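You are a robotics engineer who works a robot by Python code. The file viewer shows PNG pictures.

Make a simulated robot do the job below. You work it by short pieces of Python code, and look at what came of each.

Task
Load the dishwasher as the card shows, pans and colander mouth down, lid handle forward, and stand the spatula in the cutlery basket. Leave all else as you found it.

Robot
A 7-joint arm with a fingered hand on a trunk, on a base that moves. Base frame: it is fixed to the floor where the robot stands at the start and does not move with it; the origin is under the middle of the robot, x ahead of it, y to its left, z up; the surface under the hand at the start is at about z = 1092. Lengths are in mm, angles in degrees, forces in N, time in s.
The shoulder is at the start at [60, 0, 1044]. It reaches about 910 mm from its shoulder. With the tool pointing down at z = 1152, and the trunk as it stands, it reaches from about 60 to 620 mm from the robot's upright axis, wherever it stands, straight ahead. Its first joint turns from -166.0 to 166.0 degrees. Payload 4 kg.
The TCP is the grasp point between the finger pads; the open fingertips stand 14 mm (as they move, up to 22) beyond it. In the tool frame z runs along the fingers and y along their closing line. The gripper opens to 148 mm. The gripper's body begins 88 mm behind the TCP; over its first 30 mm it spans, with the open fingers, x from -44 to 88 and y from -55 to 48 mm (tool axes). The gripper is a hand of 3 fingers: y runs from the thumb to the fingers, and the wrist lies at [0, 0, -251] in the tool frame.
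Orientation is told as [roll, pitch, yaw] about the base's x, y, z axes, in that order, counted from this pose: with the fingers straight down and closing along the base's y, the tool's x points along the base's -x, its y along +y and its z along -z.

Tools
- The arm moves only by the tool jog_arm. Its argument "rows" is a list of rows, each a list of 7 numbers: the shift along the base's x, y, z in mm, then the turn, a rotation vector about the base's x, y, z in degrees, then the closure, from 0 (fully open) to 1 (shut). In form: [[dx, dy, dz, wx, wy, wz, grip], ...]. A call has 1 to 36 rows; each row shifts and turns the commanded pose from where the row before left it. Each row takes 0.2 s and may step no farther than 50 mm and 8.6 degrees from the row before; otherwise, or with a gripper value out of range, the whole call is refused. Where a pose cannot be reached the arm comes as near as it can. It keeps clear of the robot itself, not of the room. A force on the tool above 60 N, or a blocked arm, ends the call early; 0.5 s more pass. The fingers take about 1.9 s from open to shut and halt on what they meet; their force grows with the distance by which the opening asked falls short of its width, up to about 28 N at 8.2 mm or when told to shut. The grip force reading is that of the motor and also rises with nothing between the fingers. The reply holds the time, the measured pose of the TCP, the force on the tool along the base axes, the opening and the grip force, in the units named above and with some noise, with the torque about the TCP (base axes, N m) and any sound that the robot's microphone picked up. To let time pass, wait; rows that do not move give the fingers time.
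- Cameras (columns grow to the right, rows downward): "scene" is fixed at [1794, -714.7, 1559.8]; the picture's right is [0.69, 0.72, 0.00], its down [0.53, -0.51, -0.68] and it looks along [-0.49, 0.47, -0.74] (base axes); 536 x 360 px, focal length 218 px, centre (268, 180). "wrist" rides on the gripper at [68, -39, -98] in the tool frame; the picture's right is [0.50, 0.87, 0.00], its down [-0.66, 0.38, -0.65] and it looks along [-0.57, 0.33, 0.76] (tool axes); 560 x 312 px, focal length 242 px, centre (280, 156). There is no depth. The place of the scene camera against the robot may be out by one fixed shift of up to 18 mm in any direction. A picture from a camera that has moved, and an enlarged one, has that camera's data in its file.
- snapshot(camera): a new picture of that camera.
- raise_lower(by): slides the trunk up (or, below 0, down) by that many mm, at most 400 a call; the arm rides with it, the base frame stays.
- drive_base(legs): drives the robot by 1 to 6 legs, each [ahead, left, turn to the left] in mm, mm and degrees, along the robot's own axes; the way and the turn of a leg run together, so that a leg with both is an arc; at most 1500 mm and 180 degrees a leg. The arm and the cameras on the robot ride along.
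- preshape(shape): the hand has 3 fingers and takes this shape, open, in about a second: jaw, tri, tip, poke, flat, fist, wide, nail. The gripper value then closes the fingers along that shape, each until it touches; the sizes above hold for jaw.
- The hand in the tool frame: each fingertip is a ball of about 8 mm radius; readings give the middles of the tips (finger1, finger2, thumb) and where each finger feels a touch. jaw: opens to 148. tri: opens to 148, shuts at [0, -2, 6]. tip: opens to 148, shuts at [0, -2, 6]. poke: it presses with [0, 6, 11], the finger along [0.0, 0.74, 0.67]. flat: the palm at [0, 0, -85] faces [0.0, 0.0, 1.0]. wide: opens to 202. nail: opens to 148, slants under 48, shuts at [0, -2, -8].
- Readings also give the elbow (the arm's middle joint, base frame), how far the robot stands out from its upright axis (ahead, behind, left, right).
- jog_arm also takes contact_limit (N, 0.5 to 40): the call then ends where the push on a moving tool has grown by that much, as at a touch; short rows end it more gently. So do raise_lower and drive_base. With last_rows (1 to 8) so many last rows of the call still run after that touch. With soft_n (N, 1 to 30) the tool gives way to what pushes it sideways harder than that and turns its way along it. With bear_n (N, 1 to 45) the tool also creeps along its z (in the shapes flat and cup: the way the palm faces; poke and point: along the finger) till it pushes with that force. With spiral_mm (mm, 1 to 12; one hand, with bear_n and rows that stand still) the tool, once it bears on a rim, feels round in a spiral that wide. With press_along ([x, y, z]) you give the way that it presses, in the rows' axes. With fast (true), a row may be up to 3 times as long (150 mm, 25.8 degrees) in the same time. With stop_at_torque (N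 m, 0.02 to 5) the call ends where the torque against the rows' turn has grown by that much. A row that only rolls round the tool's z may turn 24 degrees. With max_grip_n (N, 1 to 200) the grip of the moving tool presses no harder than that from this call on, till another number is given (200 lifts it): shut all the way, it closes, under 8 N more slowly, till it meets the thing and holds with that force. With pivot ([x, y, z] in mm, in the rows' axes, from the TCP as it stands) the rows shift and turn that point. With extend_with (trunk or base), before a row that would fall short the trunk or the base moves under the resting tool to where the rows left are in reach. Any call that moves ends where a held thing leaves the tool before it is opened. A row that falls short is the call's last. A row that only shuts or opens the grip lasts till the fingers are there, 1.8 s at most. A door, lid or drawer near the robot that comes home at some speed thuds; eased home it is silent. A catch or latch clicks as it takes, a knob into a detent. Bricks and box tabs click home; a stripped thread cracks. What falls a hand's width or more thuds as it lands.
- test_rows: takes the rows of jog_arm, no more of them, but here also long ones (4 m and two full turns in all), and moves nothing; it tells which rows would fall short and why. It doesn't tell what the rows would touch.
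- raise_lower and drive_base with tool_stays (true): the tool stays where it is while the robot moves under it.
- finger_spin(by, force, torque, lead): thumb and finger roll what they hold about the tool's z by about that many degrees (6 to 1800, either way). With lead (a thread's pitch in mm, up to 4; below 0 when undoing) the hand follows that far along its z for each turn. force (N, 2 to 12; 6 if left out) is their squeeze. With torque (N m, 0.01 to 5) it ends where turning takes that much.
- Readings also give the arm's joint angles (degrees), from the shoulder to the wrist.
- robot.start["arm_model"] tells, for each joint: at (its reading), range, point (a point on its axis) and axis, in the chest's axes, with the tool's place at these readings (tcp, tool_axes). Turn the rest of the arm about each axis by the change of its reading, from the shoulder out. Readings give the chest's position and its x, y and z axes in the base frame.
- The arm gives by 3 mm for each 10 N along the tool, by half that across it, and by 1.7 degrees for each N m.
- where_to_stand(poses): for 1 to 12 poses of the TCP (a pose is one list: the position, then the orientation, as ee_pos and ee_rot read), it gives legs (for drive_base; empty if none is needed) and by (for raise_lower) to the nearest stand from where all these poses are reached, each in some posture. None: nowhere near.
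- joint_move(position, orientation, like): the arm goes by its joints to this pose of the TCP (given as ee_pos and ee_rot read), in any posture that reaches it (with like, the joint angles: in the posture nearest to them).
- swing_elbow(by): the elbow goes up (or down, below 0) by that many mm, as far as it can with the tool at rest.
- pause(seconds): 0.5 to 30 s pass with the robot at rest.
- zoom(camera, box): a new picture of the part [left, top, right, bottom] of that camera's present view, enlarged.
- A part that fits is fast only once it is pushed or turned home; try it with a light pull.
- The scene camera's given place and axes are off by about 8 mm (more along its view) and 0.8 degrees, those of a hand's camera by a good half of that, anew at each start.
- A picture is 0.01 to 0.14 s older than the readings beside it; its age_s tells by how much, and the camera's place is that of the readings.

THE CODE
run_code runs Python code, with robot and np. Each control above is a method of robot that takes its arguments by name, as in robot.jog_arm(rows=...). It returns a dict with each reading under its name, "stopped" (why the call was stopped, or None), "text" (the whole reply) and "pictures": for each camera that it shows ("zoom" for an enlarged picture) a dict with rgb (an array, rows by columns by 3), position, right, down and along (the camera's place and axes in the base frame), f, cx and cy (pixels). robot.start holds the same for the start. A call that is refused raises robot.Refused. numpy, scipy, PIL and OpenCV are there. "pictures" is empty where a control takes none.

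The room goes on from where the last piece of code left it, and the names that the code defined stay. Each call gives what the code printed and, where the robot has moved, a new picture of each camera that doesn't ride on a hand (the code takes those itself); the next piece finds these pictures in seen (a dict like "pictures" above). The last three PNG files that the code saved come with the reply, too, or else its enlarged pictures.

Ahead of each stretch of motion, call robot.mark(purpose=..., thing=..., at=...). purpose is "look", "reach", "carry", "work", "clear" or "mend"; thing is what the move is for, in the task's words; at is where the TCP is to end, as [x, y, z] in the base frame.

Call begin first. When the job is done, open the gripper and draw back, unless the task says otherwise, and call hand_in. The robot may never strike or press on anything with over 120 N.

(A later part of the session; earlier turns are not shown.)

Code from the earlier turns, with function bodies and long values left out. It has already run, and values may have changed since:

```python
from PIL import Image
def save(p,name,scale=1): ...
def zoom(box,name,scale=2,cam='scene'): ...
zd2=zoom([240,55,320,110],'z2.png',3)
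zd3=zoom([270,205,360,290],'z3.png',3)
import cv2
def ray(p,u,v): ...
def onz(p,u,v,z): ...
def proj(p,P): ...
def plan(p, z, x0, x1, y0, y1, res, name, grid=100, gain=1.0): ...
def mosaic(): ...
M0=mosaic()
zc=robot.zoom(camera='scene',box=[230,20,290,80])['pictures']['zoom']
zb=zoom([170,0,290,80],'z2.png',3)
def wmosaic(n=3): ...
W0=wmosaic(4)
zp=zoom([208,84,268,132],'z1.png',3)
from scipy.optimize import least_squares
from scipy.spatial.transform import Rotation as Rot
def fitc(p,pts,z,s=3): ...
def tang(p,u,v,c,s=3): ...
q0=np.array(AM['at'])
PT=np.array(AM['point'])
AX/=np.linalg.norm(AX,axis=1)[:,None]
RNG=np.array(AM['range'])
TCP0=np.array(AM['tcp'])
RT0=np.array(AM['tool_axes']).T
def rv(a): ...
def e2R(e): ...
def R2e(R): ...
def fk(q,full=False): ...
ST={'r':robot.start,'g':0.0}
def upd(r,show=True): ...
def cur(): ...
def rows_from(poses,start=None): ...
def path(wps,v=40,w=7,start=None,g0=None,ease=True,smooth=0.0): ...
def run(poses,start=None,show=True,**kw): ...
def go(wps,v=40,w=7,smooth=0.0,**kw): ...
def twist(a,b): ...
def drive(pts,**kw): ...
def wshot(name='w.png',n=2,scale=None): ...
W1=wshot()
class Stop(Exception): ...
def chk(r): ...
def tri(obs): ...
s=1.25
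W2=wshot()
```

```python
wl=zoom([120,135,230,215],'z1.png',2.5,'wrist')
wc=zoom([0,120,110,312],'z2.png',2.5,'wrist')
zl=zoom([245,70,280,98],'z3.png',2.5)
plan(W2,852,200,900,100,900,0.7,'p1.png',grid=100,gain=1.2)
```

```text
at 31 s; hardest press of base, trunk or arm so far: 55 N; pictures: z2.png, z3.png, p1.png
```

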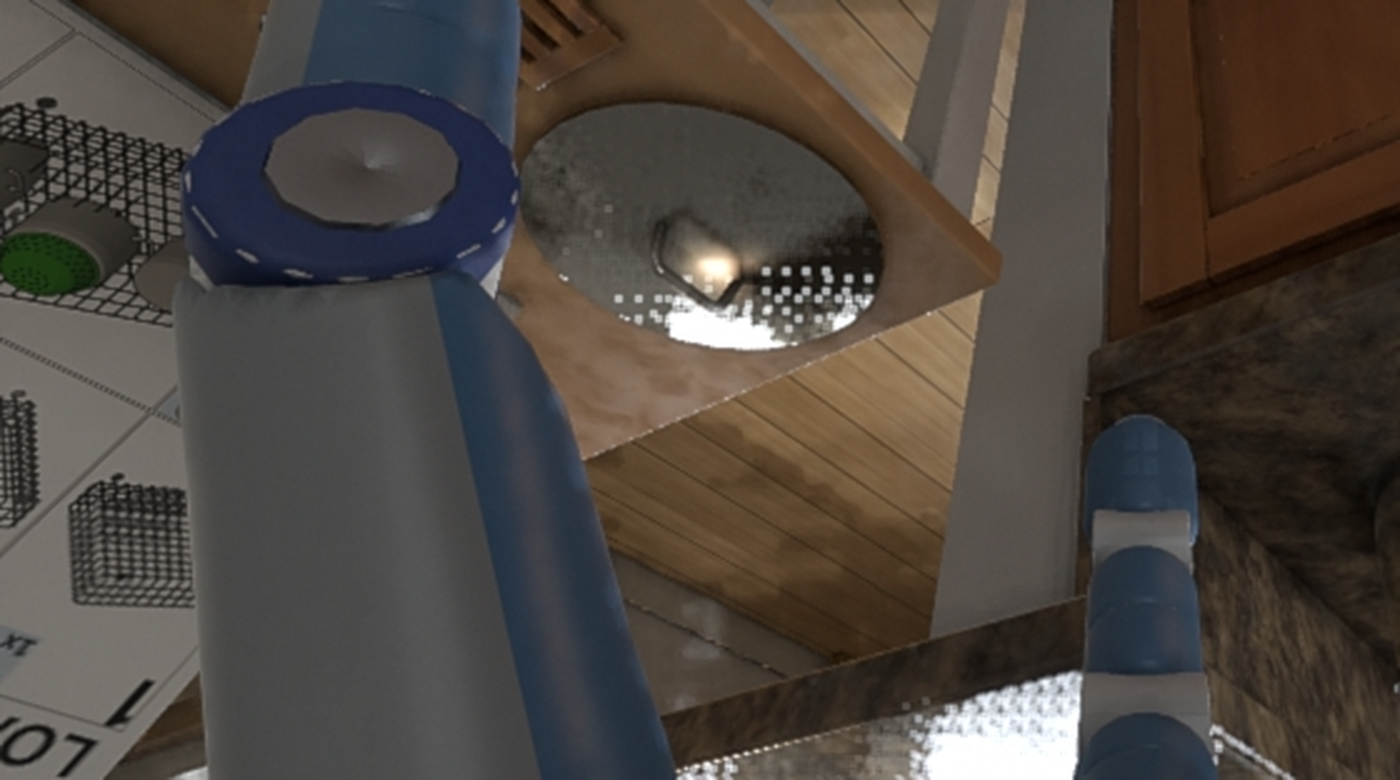

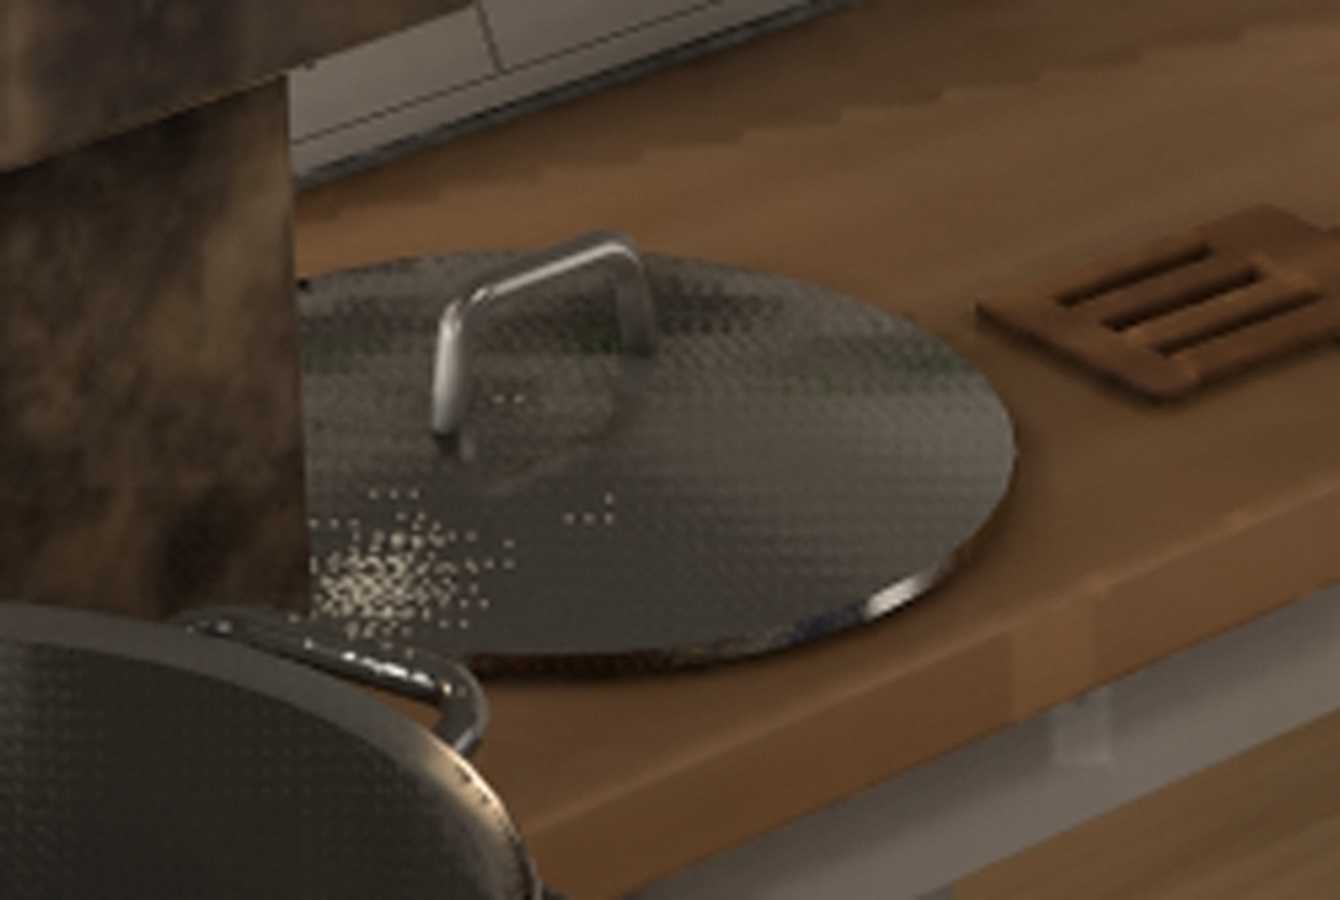

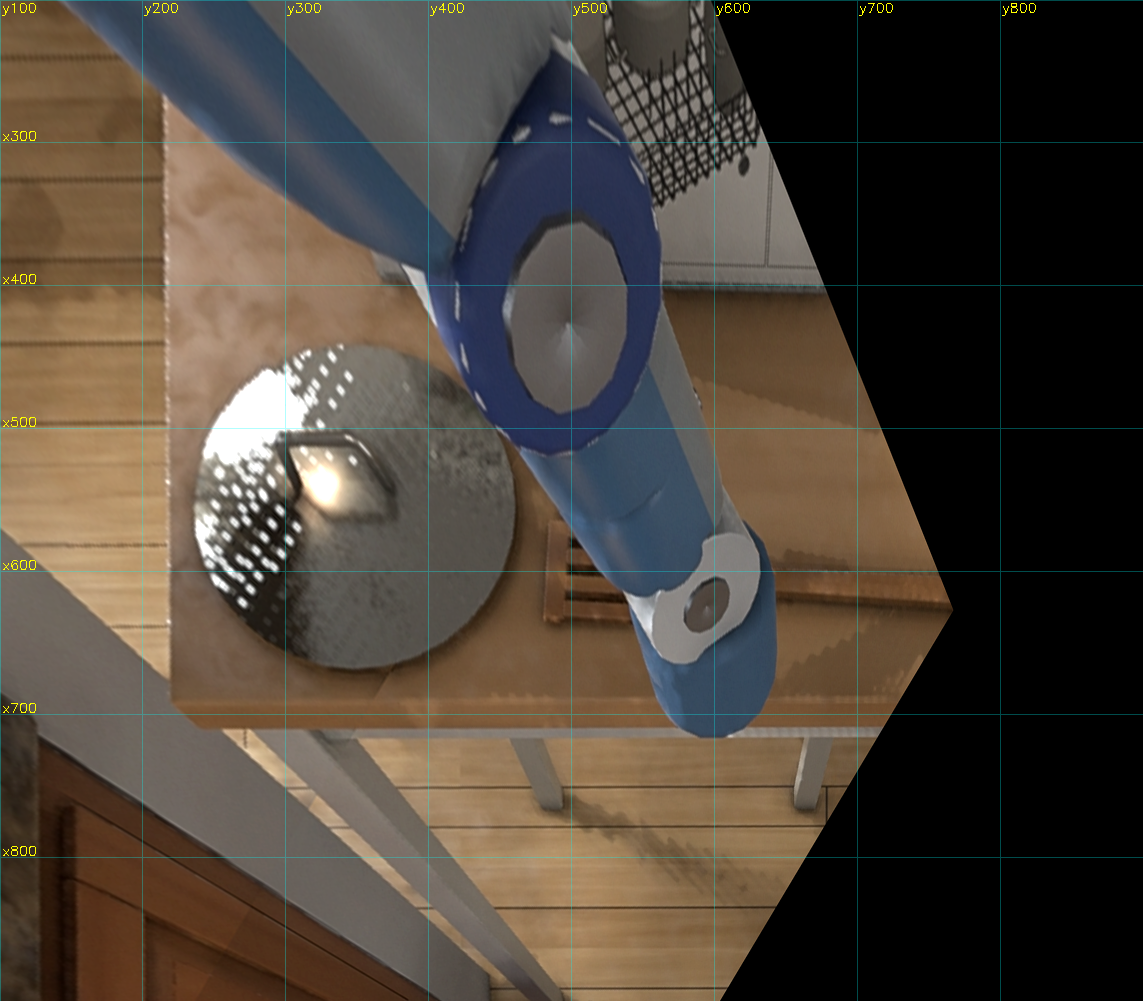

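```python
M1=mosaic()
a=plan(M1,850,900,1750,300,1150,1.2,None,grid=100)
b=plan(M1,255,900,1750,300,1150,1.2,None,grid=100)
Image.fromarray(np.hstack([a,b])).save('p1.png')
zh=zoom([305,10,355,52],'z1.png',2.5)
def tips(r=None):
    r=r or ST['r']; R=e2R(r['ee_rot']); return np.array(r['ee_pos'])+np.array(r['fingertips'])@R.T
print(tips(),proj(zh,tips())*2.5)
print('M0 tips',proj(zb,tips(robot.start))*3)
print('wrist tips',proj(W0,tips(robot.start))*0.75, proj(W2,tips())*1.25)
Image.fromarray(W2['rgb']).crop((600,0,1120,624)).resize((1040,1248),Image.LANCZOS).save('z2.png')
```

```text
[[1070.73720355  529.35686087 1183.15887637]
 [ 947.07019455  459.78207572 1184.60115086]
 [ 949.80556528  601.6450677  1183.84006478]] [[871.29778285 711.59971733]
 [326.73969966 657.39999229]
 [650.18961677 556.50537025]]
M0 tips [[283.8262018  635.22070573]
 [447.19373728 706.40670454]
 [122.53741146 733.16174123]]
wrist tips [[1327.16724514  180.70672117]
 [ 837.391716    673.90122081]
 [ 343.93804658  180.481365  ]] [[1118.34154262  164.98295788]
 [ 703.60305838  572.02129258]
 [ 294.0018651   165.39368021]]
at 31 s; hardest press of base, trunk or arm so far: 55 N; pictures: p1.png, z1.png, z2.png
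```

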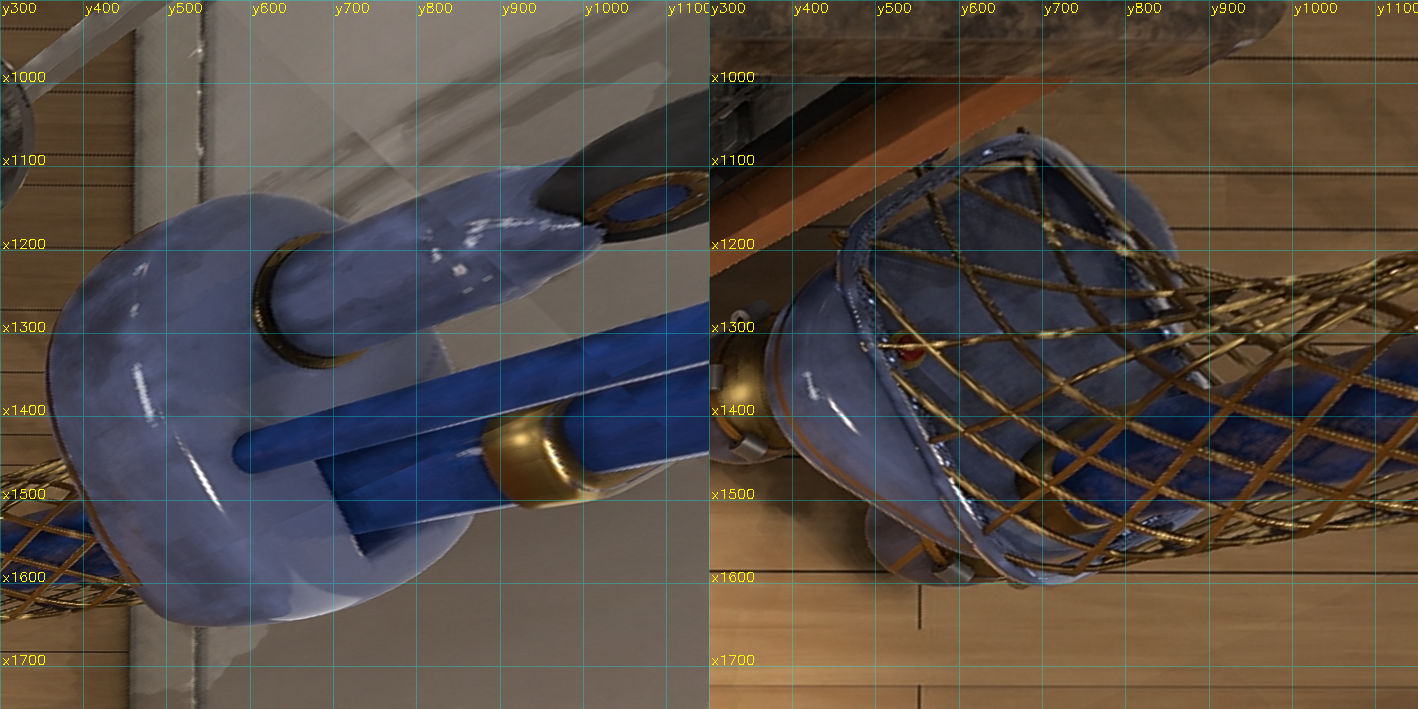

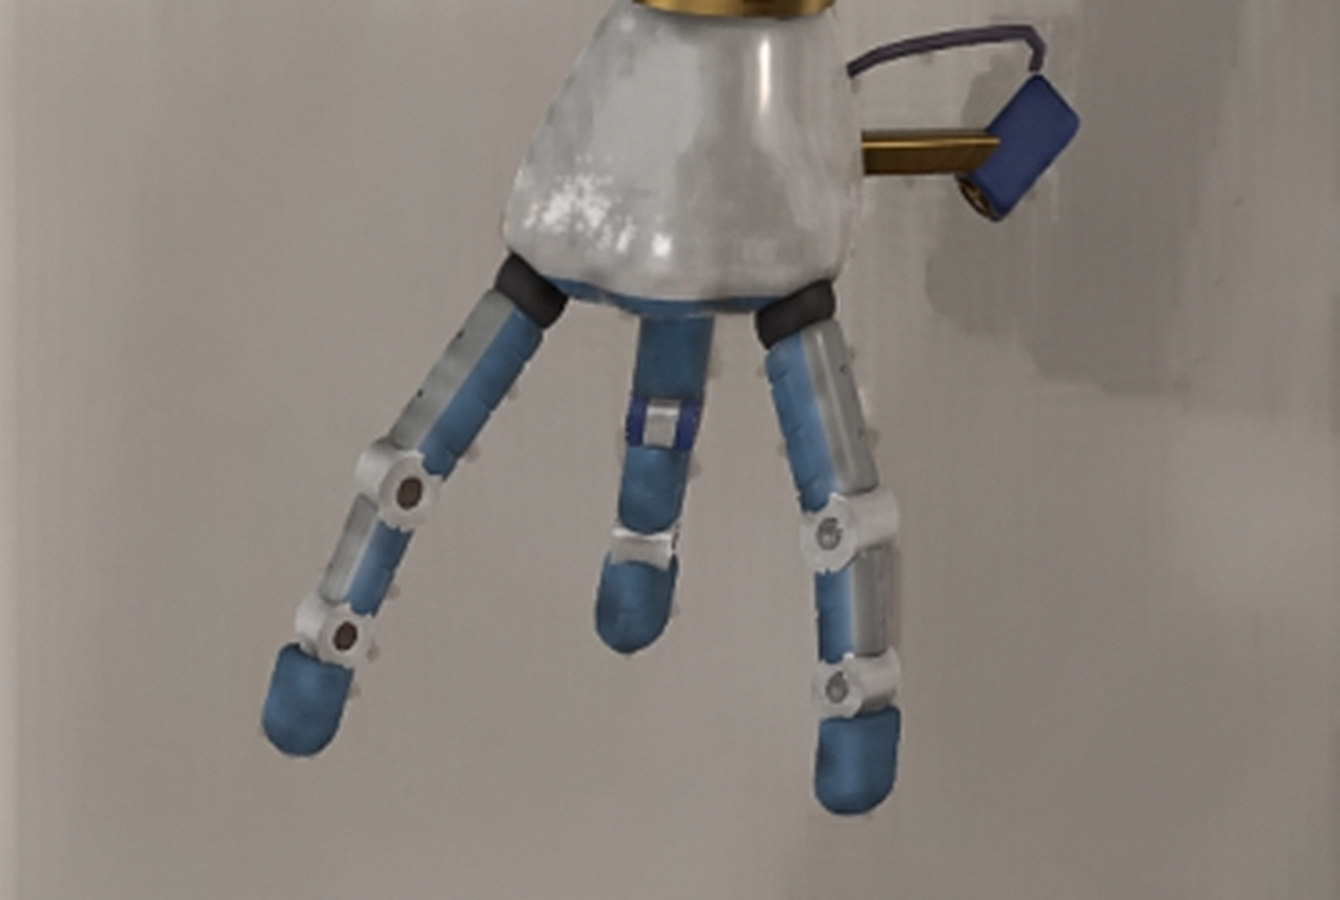

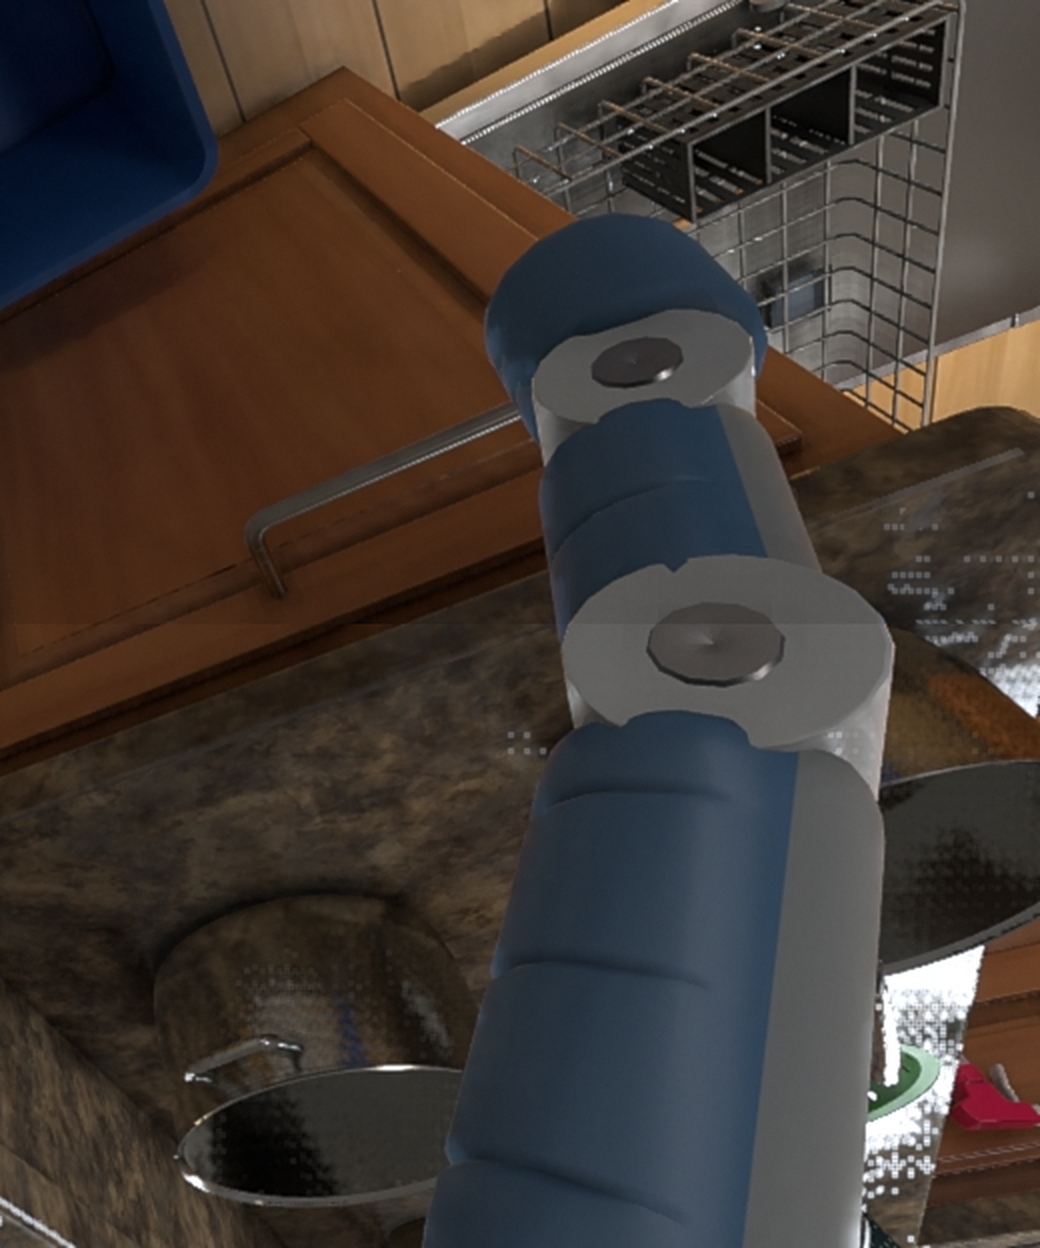

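```python
CAL={'s':np.zeros(6),'w':np.zeros(6)}
def kind(p): return 's' if np.linalg.norm(np.array(p['position'])-[1794,-714.7,1559.8])<1 else 'w'
def cal(p,c=None):
    if p.get('cal'): return p
    c=(c or CAL)[kind(p)]
    R=np.c_[p['right'],p['down'],p['along']]; u,_,vt=np.linalg.svd(R); R=u@vt
    R2=R@rv(c[3:]); q=dict(p); q.update(position=np.array(p['position'])+R@c[:3],right=R2[:,0],down=R2[:,1],along=R2[:,2],cal=True); return q
KNOWN=[]  # (pic,u,v,P,sigma_px)
def addk(p,uvs,Ps,s,sig=1.0):
    for (u,v),P in zip(uvs,Ps): KNOWN.append((p,u/s,v/s,np.array(P),sig))
rW2=ST['r']
addk(zh,[(855,772),(302,716),(631,613)],tips(rW2),2.5,2.0)
addk(zb,[(279,648),(445,720),(112,742)],tips(robot.start),3,1.2)
addk(W2,[(1140,196),(703,588),(264,196)],tips(rW2),1.25,14.0)
PTS={}
def addp(name,*obs): PTS.setdefault(name,[]).extend([(p,u/s,v/s,sig) for p,u,v,s,sig in obs])
def w2c(u,v): return (W2,600+u/2,v/2,1,1.0)
addp('bk_bl',(zd3,752,432,3,1.5),w2c(694,222))
addp('bk_br',(zd3,855,332,3,1.5),w2c(690,143))
addp('bk_fr',(zd3,1190,597,3,1.5),w2c(947,18))
addp('bk_fl',(zd3,1092,720,3,1.5),w2c(942,105))
addp('tab_fr',(zd2,1415,348,3,2.5),(W1,627,493,1.25,1.5))
addp('spat_end',(zd2,1247,316,3,2.0),(W1,578,503,1.25,1.5))
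addp('card_tr',(zc,1058,83,3,1.5),(W1,808,557,1.25,1.5))
addp('lid_h1',(zl,462,312,2.5,3),(wc,719,299,2.5,1.5),(W1,50,327,1.25,2.0))
addp('lid_h2',(zl,622,245,2.5,3),(wc,657,262,2.5,1.5))
addp('spat_c',(zl,1160,402,2.5,3),(wc,620,42,2.5,1.5))
addp('pot_h1',(zp,1210,165,3,5),w2c(268,1042))
def BA(show=True):
    names=list(PTS); X0=[tri([(p,u,v) for p,u,v,s in PTS[n]])[0] for n in names]
    def res(x):
        c={'s':x[:6],'w':x[6:12]}; r=list(x[:3]/12)+list(x[3:6]/0.6)+list(x[6:9]/3)+list(x[9:12]/0.35)
        for p,u,v,P,s in KNOWN: r+=list((proj(cal(p,c),P)-[u,v])/s)
        for i,n in enumerate(names):
            for p,u,v,s in PTS[n]: r+=list((proj(cal(p,c),x[12+3*i:15+3*i])-[u,v])/s)
        for p,(a,b),axis,z in LINES:
            q=cal(p,c); A=onz(q,*a,z); B=onz(q,*b,z); d=B-A; r.append(np.degrees(d[1-axis]/d[axis])/0.15)
        return np.array(r)
    o=least_squares(res,np.r_[CAL['s'],CAL['w'],np.ravel(X0)])
    CAL['s'],CAL['w']=o.x[:6],o.x[6:12]
    X={n:o.x[12+3*i:15+3*i] for i,n in enumerate(names)}
    if show:
        print('cost',o.cost,CAL['s'].round(2),CAL['w'].round(2))
        for n in names: print(n,X[n].round(1),[ (np.linalg.norm(proj(cal(p),X[n])-[u,v])/s).round(1) for p,u,v,s in PTS[n]])
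        print([(np.linalg.norm(proj(cal(p),P)-[u,v])/s).round(1) for p,u,v,P,s in KNOWN])
    return X
LINES=[]
X=BA()
plan(cal(M0),0,1000,2800,-600,2000,2,'p1.png',grid=200)
plan(cal(W1),0,200,2800,400,2000,2,'p2.png',grid=200)
```

```text
cost 64.92423190702908 [ 8.51 -6.09 -1.18  0.15  0.09 -0.5 ] [-0.49 -5.4  -2.97 -0.3   0.48  0.21]
bk_bl [1513.4  -60.1  327.7] [np.float64(0.5), np.float64(0.4)]
bk_br [1514.4   21.2  326.8] [np.float64(0.3), np.float64(0.2)]
bk_fr [1707.4   21.9  329.4] [np.float64(0.6), np.float64(0.3)]
bk_fl [1710.3  -58.8  328.1] [np.float64(0.1), np.float64(0.1)]
tab_fr [653.1 865.7 819.1] [np.float64(7.2), np.float64(5.6)]
spat_end [634.7 795.  859.6] [np.float64(0.1), np.float64(0.1)]
card_tr [ 283.2  806.7 1124.2] [np.float64(2.0), np.float64(1.0)]
lid_h1 [580.5 339.6 900.5] [np.float64(1.8), np.float64(1.1), np.float64(1.9)]
lid_h2 [581.7 382.7 904.7] [np.float64(0.3), np.float64(0.4)]
spat_c [651.2 487.1 862. ] [np.float64(1.1), np.float64(1.3)]
pot_h1 [ 926.3   37.  1029.9] [np.float64(0.0), np.float64(0.0)]
[np.float64(0.9), np.float64(2.2), np.float64(1.0), np.float64(0.5), np.float64(1.5), np.float64(1.6), np.float64(2.2), np.float64(0.3), np.float64(2.0)]
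at 31 s; hardest press of base, trunk or arm so far: 55 N; pictures: p1.png, p2.png
```

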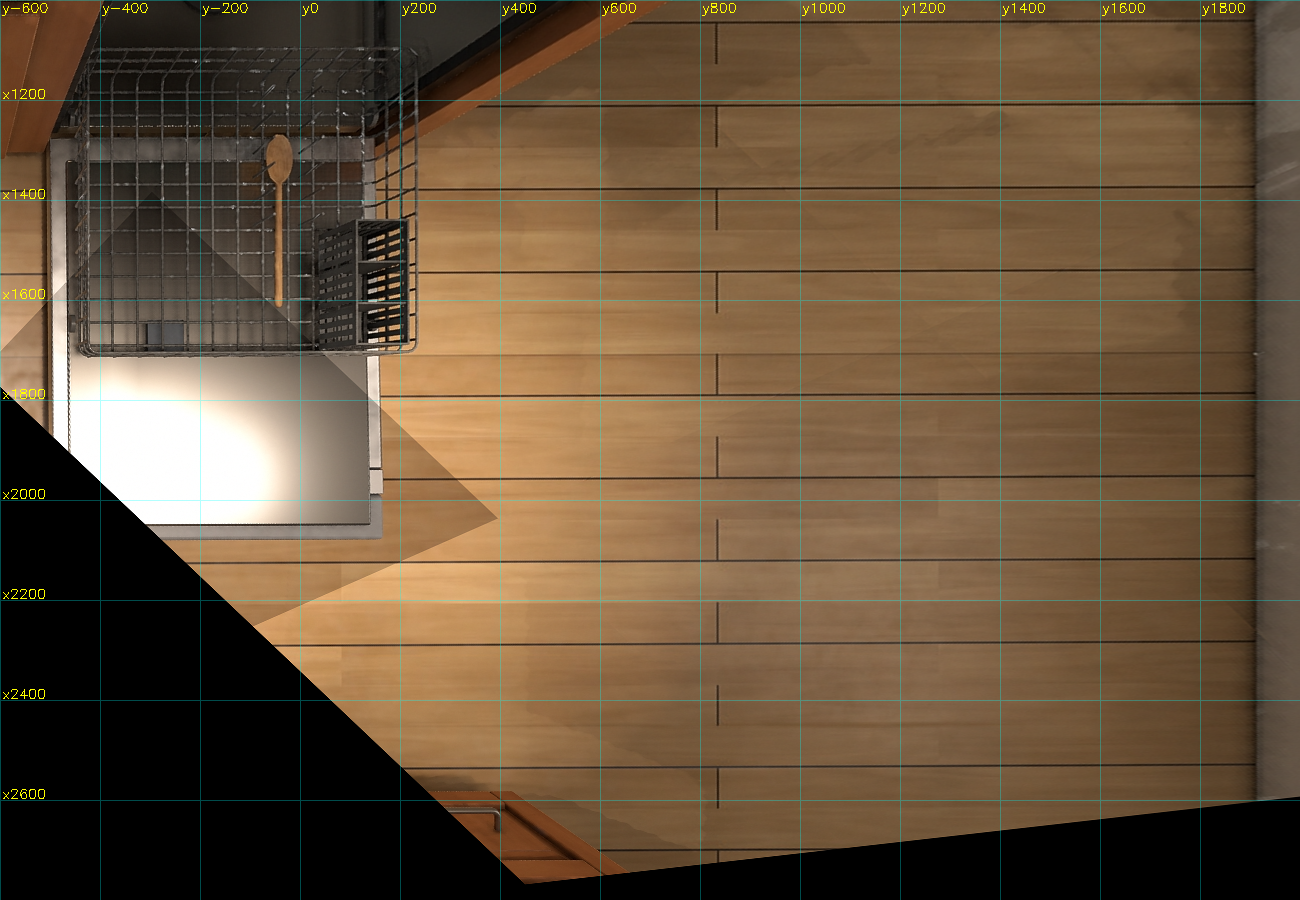

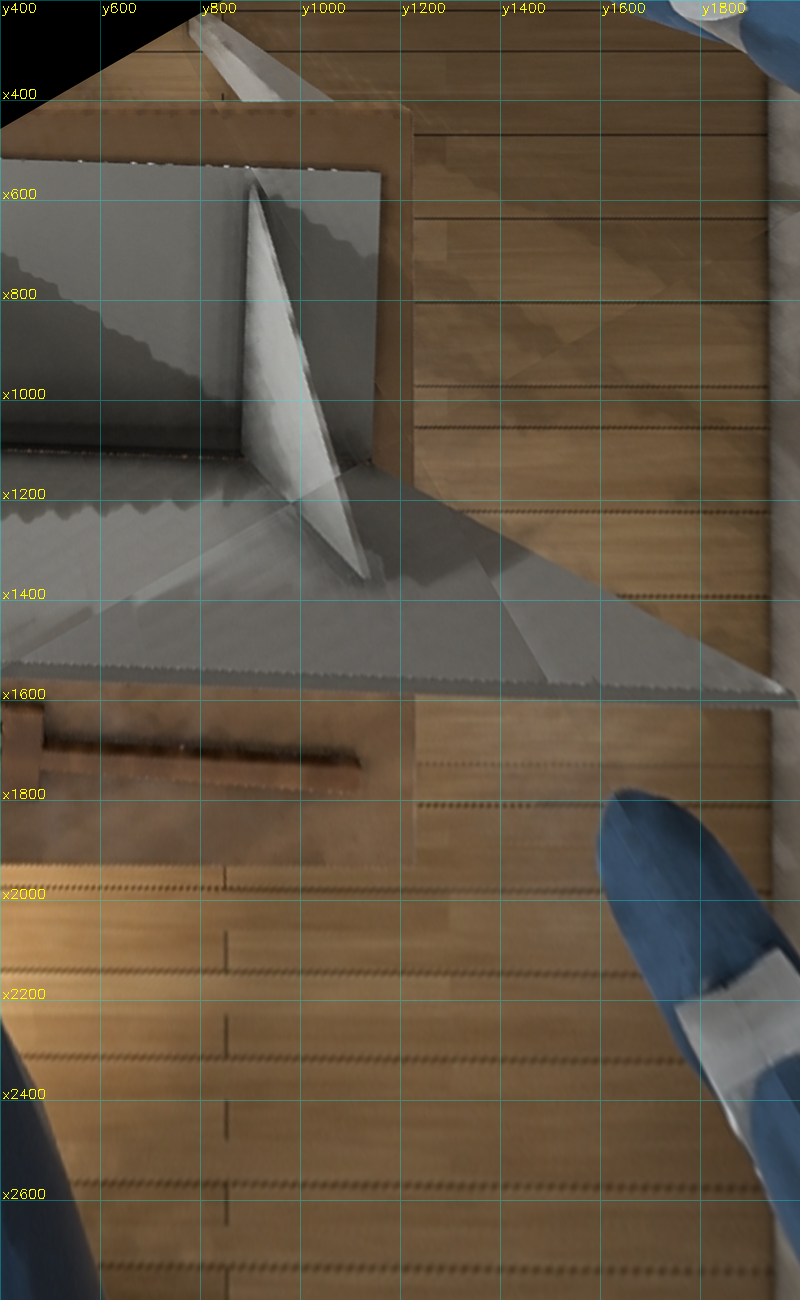

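```python
PTS.pop('tab_fr'); del KNOWN[6:]
addp('tab_fr',(zd2,1415,348,3,2.5),(W1,)+tuple(proj(cal(W1),[1930,1230,0]))+(1,1.5))
def pl(p,x,y,z=0,sig=1.5): return (p,)+tuple(proj(cal(p),[x,y,z]))+(1,sig)
addp('fl1',pl(M0,1955,835),pl(W1,1977,850))
addp('fl2',pl(M0,2120,835),pl(W1,2143,851))
addp('fl3',pl(M0,1373,1910),pl(W1,1394,1940))
addp('fl4',pl(M0,1787,1910),pl(W1,1810,1942))
ZERO=['fl1','fl2','fl3','fl4']
def BA(show=True):
    names=list(PTS); X0=[tri([(p,u,v) for p,u,v,s in PTS[n]])[0] for n in names]
    def res(x):
        c={'s':x[:6],'w':x[6:12]}; r=list(x[:3]/12)+list(x[3:6]/0.6)+list(x[6:9]/3)+list(x[9:12]/0.35)
        for p,u,v,P,s in KNOWN: r+=list((proj(cal(p,c),P)-[u,v])/s)
        for i,n in enumerate(names):
            for p,u,v,s in PTS[n]: r+=list((proj(cal(p,c),x[12+3*i:15+3*i])-[u,v])/s)
            if n in ZERO: r.append(x[14+3*i]/1.0)
        return np.array(r)
    o=least_squares(res,np.r_[CAL['s'],CAL['w'],np.ravel(X0)],loss='soft_l1')
    CAL['s'],CAL['w']=o.x[:6],o.x[6:12]
    X={n:o.x[12+3*i:15+3*i] for i,n in enumerate(names)}
    if show:
        print('cost',o.cost,CAL['s'].round(2),CAL['w'].round(2))
        for n in names: print(n,X[n].round(1),[float((np.linalg.norm(proj(cal(p),X[n])-[u,v])/s).round(1)) for p,u,v,s in PTS[n]])
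        print([float((np.linalg.norm(proj(cal(p),P)-[u,v])/s).round(1)) for p,u,v,P,s in KNOWN])
    return X
X=BA()
zr=robot.zoom(camera='scene',box=[232,205,355,330])['pictures']['zoom']
zt=zoom([268,212,325,262],'z1.png',3)
a=plan(cal(M0),210,1180,1800,-560,120,0.6,'p1.png',grid=50,gain=1.6)
```

```text
cost 9.194417478448798 [ 2.25 -2.03 -1.03  0.28  0.34 -0.48] [ 0.46 -3.77 -2.57  0.08  0.26  0.27]
bk_bl [1513.2  -58.4  322.8] [0.3, 0.2]
bk_br [1514.6   23.1  322.5] [0.0, 0.0]
bk_fr [1708.1   23.   325.3] [0.3, 0.2]
bk_fl [1710.8  -57.9  323.4] [0.4, 0.2]
spat_end [635.2 794.  859.7] [1.5, 1.6]
card_tr [ 283.6  806.7 1124.1] [0.5, 0.2]
lid_h1 [580.  339.3 900.4] [1.0, 0.8, 0.4]
lid_h2 [581.2 384.8 903.9] [0.1, 0.1]
spat_c [651.1 489.6 861.5] [0.9, 1.2]
pot_h1 [ 924.9   37.9 1027.1] [0.3, 0.1]
tab_fr [700.3 830.7 858.4] [0.3, 0.2]
fl1 [1958.8  836.8    0. ] [0.0, 0.1]
fl2 [2124.1  836.6   -0. ] [0.1, 0.2]
fl3 [1.3794e+03 1.9195e+03 1.0000e-01] [0.3, 0.3]
fl4 [1794. 1920.   -0.] [0.1, 0.3]
[1.0, 1.9, 0.4, 0.3, 1.3, 1.1]
at 31 s; hardest press of base, trunk or arm so far: 55 N; pictures: z1.png, p1.png
```

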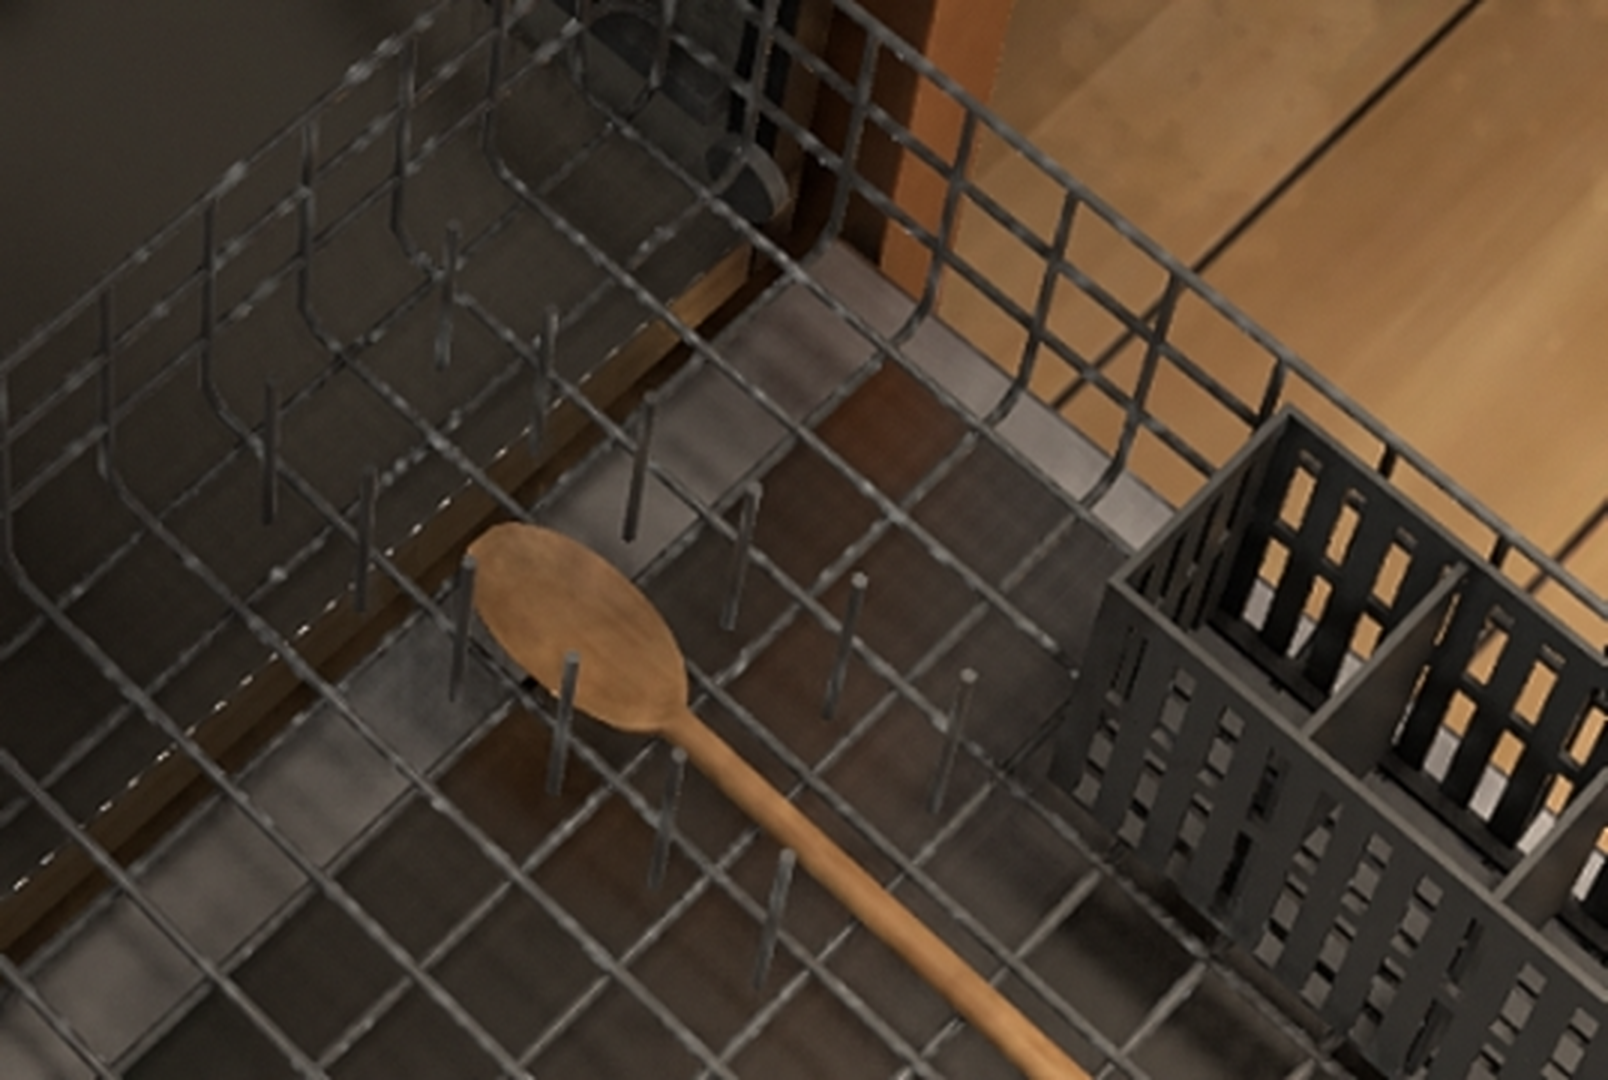

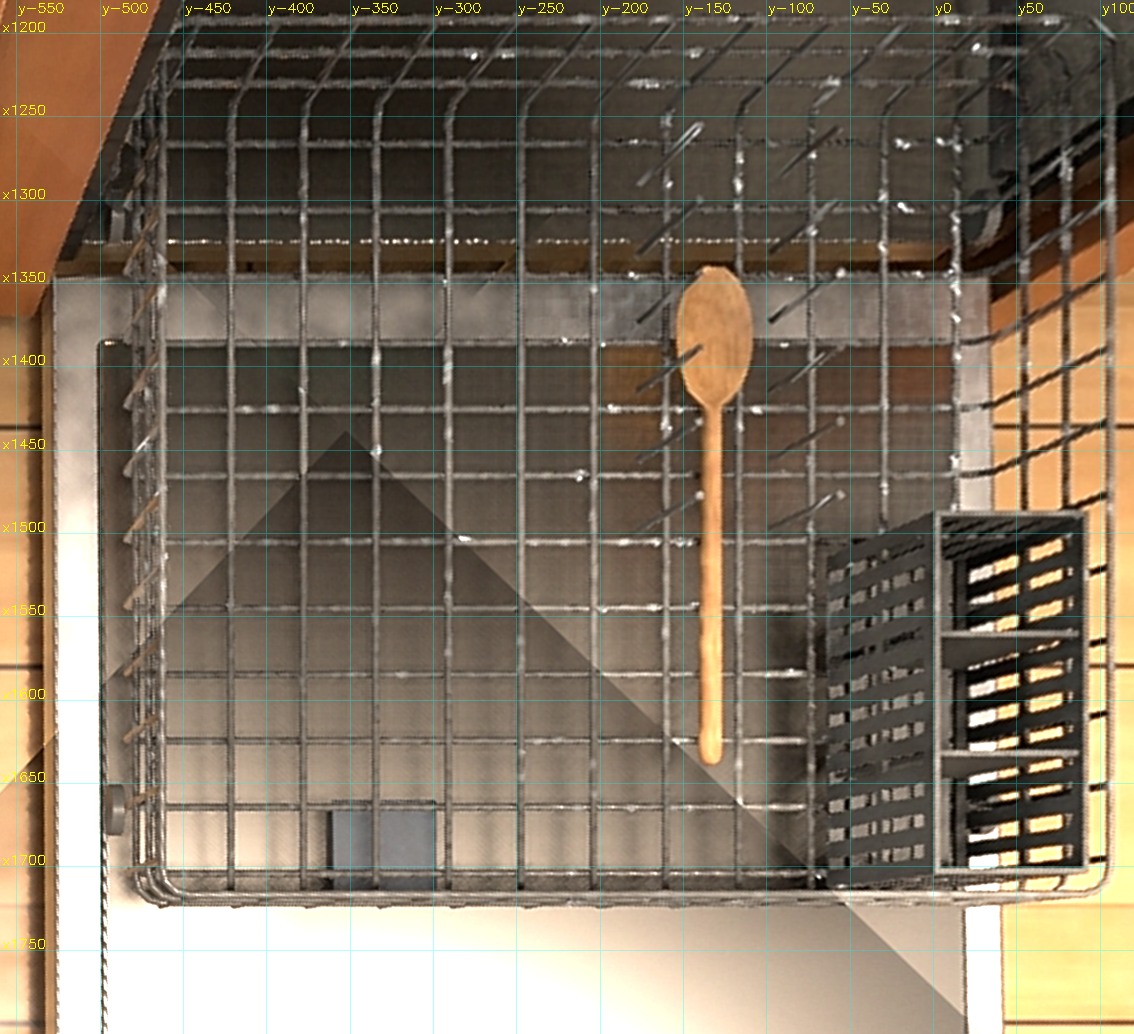

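```python
def unit(v): v=np.asarray(v,float); return v/np.linalg.norm(v)
def Rzy(z,y):
    z=unit(z); y=np.asarray(y,float); y=unit(y-z*(y@z)); return np.c_[np.cross(y,z),y,z]
def chest(r=None):
    r=r or ST['r']; b=r['robot x, y, heading']; ax=r['chest axes']
    return np.array([r['chest position'][0],r['chest position'][1],np.degrees(np.arctan2(ax[0][1],ax[0][0])),r['chest position'][2]])
def toch(B,p,R):
    Rb=rv([0,0,B[2]]); return Rb.T@(np.asarray(p,float)-[B[0],B[1],B[3]]),Rb.T@R
def fkw(B,q):
    p,R,pts=fk(q,True); Rb=rv([0,0,B[2]]); o=np.array([B[0],B[1],B[3]])
    return Rb@p+o,Rb@R,pts@Rb.T+o
def jac(q):
    R=np.eye(3); t=np.zeros(3); ax=[]; pts=[]
    for i in range(7):
        pts.append(R@PT[i]+t); ax.append(R@AX[i])
        Ri=rv(AX[i]*(q[i]-q0[i])); t=R@(PT[i]-Ri@PT[i])+t; R=R@Ri
    p=R@TCP0+t; ax=np.array(ax); pts=np.array(pts)
    J=np.r_[np.cross(ax,p-pts).T,ax.T*200]*np.pi/180
    return p,R@RT0,J
def ik(B,p,R,qs,it=60,center=0.05):
    p,R=toch(B,p,R); q=np.array(qs,float); mid=RNG.mean(1); half=(RNG[:,1]-RNG[:,0])/2
    for k in range(it):
        p1,R1,J=jac(q); e=np.r_[p-p1,200*Rot.from_matrix(R@R1.T).as_rotvec()]
        Ji=J.T@np.linalg.inv(J@J.T+0.02*np.eye(6))
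        dq=Ji@e
        if k<it-8: dq+=(np.eye(7)-Ji@J)@(-center*half*((q-mid)/half)**3)
        dq*=min(1,15/max(np.abs(dq).max(),1e-9)); q=np.clip(q+dq,RNG[:,0],RNG[:,1])
        if np.abs(dq).max()<0.02: break
    p1,R1=fk(q); return q,np.linalg.norm(p-p1),np.degrees(Rot.from_matrix(R@R1.T).magnitude())
def follow(B,poses,qs,show=True):
    q=np.array(qs,float); worst=0; Q=[]
    for P in poses:
        q,e,er=ik(B,P[0],P[1],q,it=14); worst=max(worst,e+3*er); Q.append(q)
    Q=np.array(Q)
    if show: print('worst',round(worst,1),'end',q.round(0),'min',Q.min(0).round(0),'max',Q.max(0).round(0),'elbow',fkw(B,q)[2][3].round(0))
    return Q
def qnow(): return np.array(ST['r']['joint angles'])
np.set_printoptions(suppress=True,linewidth=160)
al=np.radians(42); s_,c_=np.sin(al),np.cos(al)
bar=np.array([580.6,362,902.])
R1=Rzy([-s_,0,-c_],[-c_,0,s_]); R2=Rzy([-c_,0,-s_],[s_,0,-c_])
print(chest(),R2e(R1),R2e(R2))
P=path([(bar-R1[:,2]*120,R1,0.7),(bar,R1,0.7)])
Q=follow(chest(),P,qnow())
for B in ([1650,420,-110,800],[1700,420,-120,750],[1750,420,-130,750]):
    for q7 in (-150,-60,60,150):
        qq=Q[-1].copy(); qq[6]=q7
        print(B,[np.round(x,0) for x in ik(B,[1340,-135,320],R2,qq)])
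print(robot.test_rows(rows=rows_from(P))['text'])
```

```text
[1320.4         704.5        -150.77676972 1044.5       ] [42.  0. 90.] [-48.   0. -90.]
worst 0.0 end [-17.  60. -32.  60.   6.  28.  33.] min [-30.  -7. -37.  60.  -1.  28. -87.] max [-14.  60. -16. 100.   6.  91.  34.] elbow [1041.  467. 1185.]
[1650, 420, -110, 800] [array([-32.,  99., -41.,  64., -11.,  29., -65.]), np.float64(0.0), np.float64(0.0)]
[1650, 420, -110, 800] [array([-27.,  95., -32.,  64., -31.,  31., -53.]), np.float64(0.0), np.float64(0.0)]
[1650, 420, -110, 800] [array([-20.,  92., -20.,  64., -52.,  36., -43.]), np.float64(0.0), np.float64(0.0)]
[1650, 420, -110, 800] [array([-52., 118., -94.,  70.,  81.,  48., 172.]), np.float64(152.0), np.float64(71.0)]
[1700, 420, -120, 750] [array([-38.,  92., -41.,  69., -14.,  26., -70.]), np.float64(0.0), np.float64(0.0)]
[1700, 420, -120, 750] [array([-34.,  89., -33.,  69., -33.,  29., -58.]), np.float64(0.0), np.float64(0.0)]
[1700, 420, -120, 750] [array([-55., 118., -94.,  71.,  83.,  48., 172.]), np.float64(88.0), np.float64(64.0)]
[1700, 420, -120, 750] [array([-55., 118., -94.,  71.,  83.,  48., 172.]), np.float64(87.0), np.float64(64.0)]
[1750, 420, -130, 750] [array([-42.,  93., -41.,  63., -16.,  27., -72.]), np.float64(0.0), np.float64(0.0)]
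[1750, 420, -130, 750] [array([-37.,  90., -31.,  63., -35.,  30., -61.]), np.float64(0.0), np.float64(0.0)]
[1750, 420, -130, 750] [array([-56., 118., -99.,  64.,  83.,  48., 172.]), np.float64(90.0), np.float64(64.0)]
[1750, 420, -130, 750] [array([-56., 118., -99.,  64.,  83.,  48., 172.]), np.float64(90.0), np.float64(64.0)]
every row is in reach
fingertips at the last pose, as now bent (base frame): [[545.0, 291.0, 925.0], [545.0, 433.0, 925.0], [636.0, 362.0, 842.0]]
at 31 s; hardest press of base, trunk or arm so far: 55 N; pictures: scene
```

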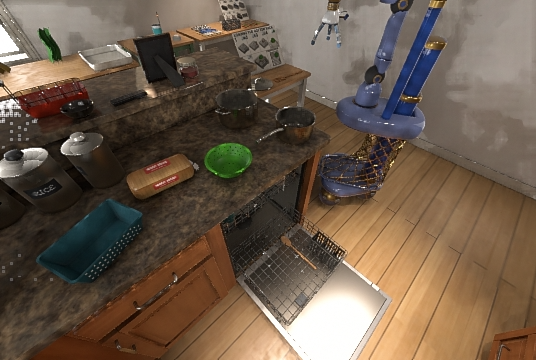

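```python
robot.mark(purpose='reach',thing='lid',at=bar.tolist())
chk(go([(bar-R1[:,2]*130,R1,0.25)],v=40,w=7.5))
W3=wshot(n=3)
zl2=zoom([235,45,305,100],'z1.png',2.5)
```

```text
t 35.3 stop None pos [665.6, 364.8, 1000.1] rot [42.0, 0.2, 90.0] F [0.0, 0.0, -1.1] M [0.0, -0.03, -0.03] open 109.2 gf 0.1
   q [-30.1, 40.8, -37.9, 80.6, 0.6, 29.1, 36.2] base [1317.4, 707.6, -151.0] chest z 1045.0 out [799.0, 347.0, 340.0, 311.0]
   extra {"joints allow a turn about the tool's z of": [170.0, -240.0], 'hardest press of base, trunk or arm so far': '55 N', 'stops so far': 2}
at 35 s; hardest press of base, trunk or arm so far: 55 N; pictures: scene, w.png, z1.png
```

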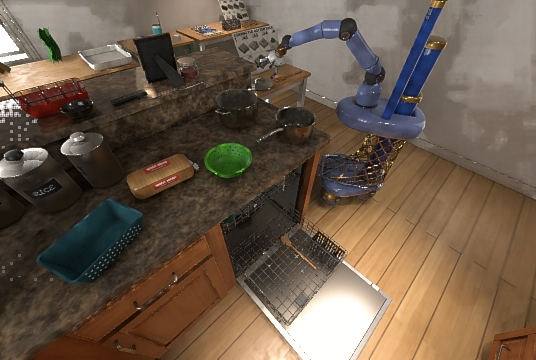

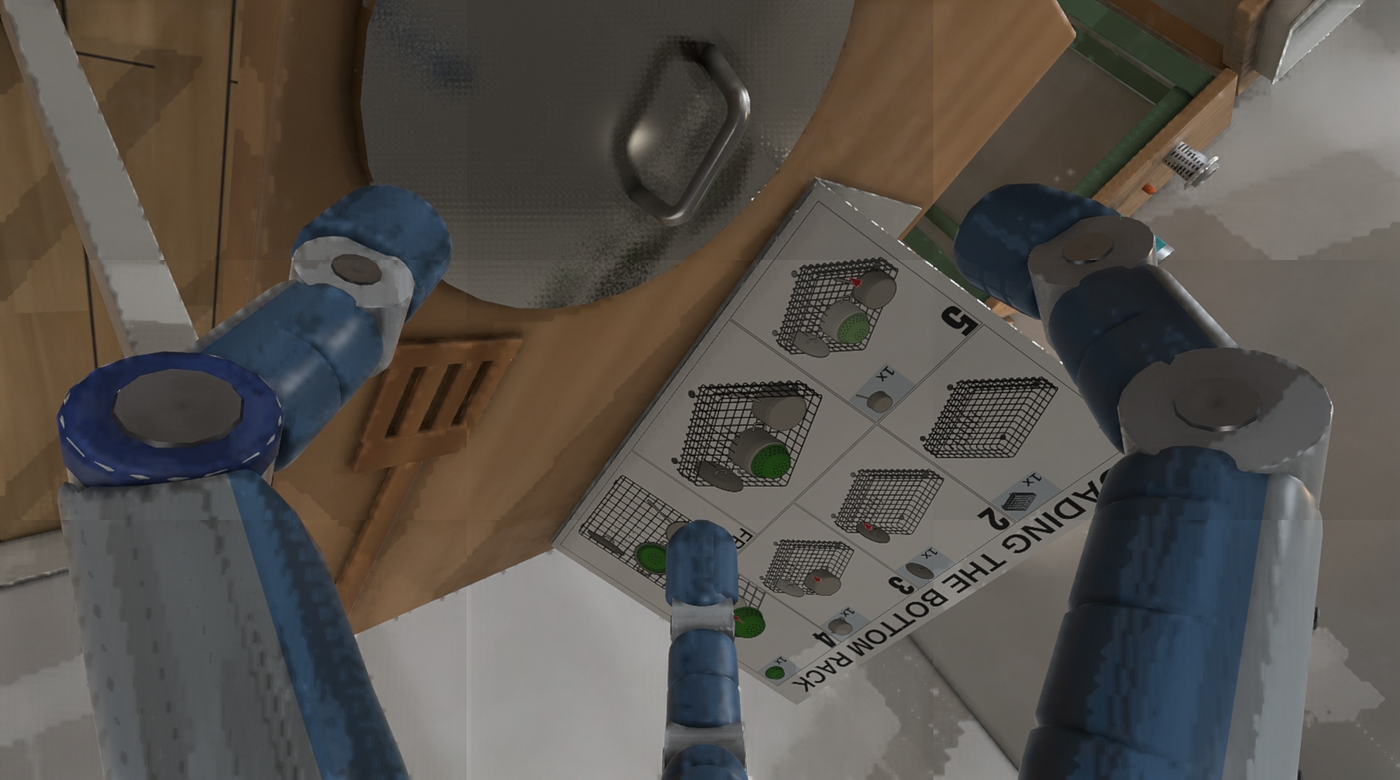

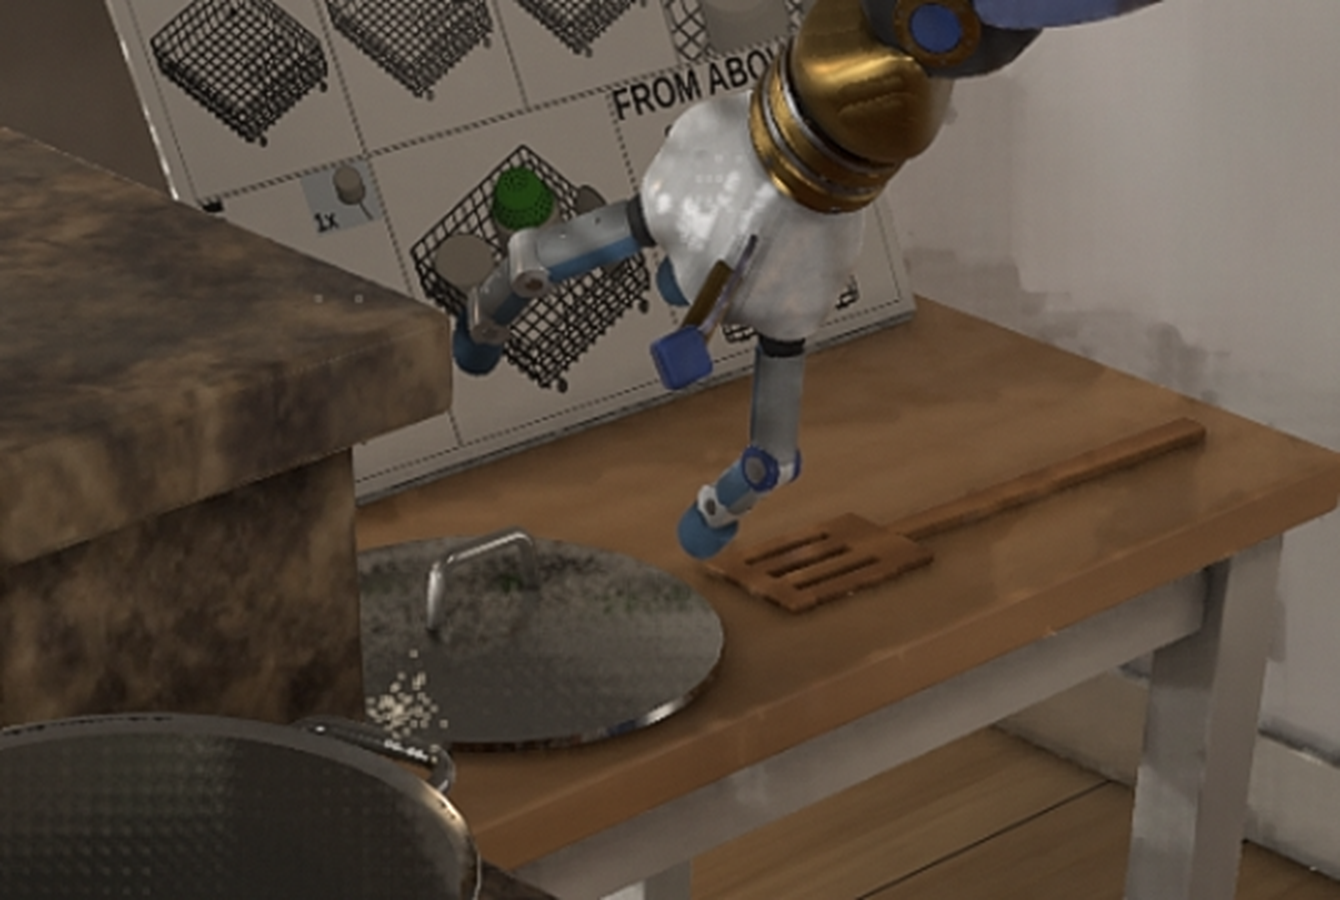

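```python
W3h=wmosaic(7)
sc=7/2.5
src=np.float32([[815,178],[553,548],[797,704],[1142,440]])*sc  # BL, BR, TR, TL(guess)
# refine with known inner frame points instead of the hidden corner
srcp=np.float32([[815,178],[553,548],[797,704],[982,324],[730,320],[880,424]])*sc
dstp=np.float32([[0,1150],[1600,1150],[1600,0],[38,622],[418,1125],[418,622]])*1.0
Hm,_=cv2.findHomography(srcp,dstp*2)
cardw=cv2.warpPerspective(W3h['rgb'],Hm,(3200,2300),flags=cv2.INTER_CUBIC)
cardw=np.clip(cardw*1.7,0,255).astype(np.uint8)
Image.fromarray(cardw[1250:2300,0:2050]).save('c1.png')
Image.fromarray(cardw[1250:2300,2000:3200]).save('c2.png')
Image.fromarray(cardw[450:1250,0:2400]).save('c3.png')
```

```text
at 35 s; hardest press of base, trunk or arm so far: 55 N; pictures: c2.png
```

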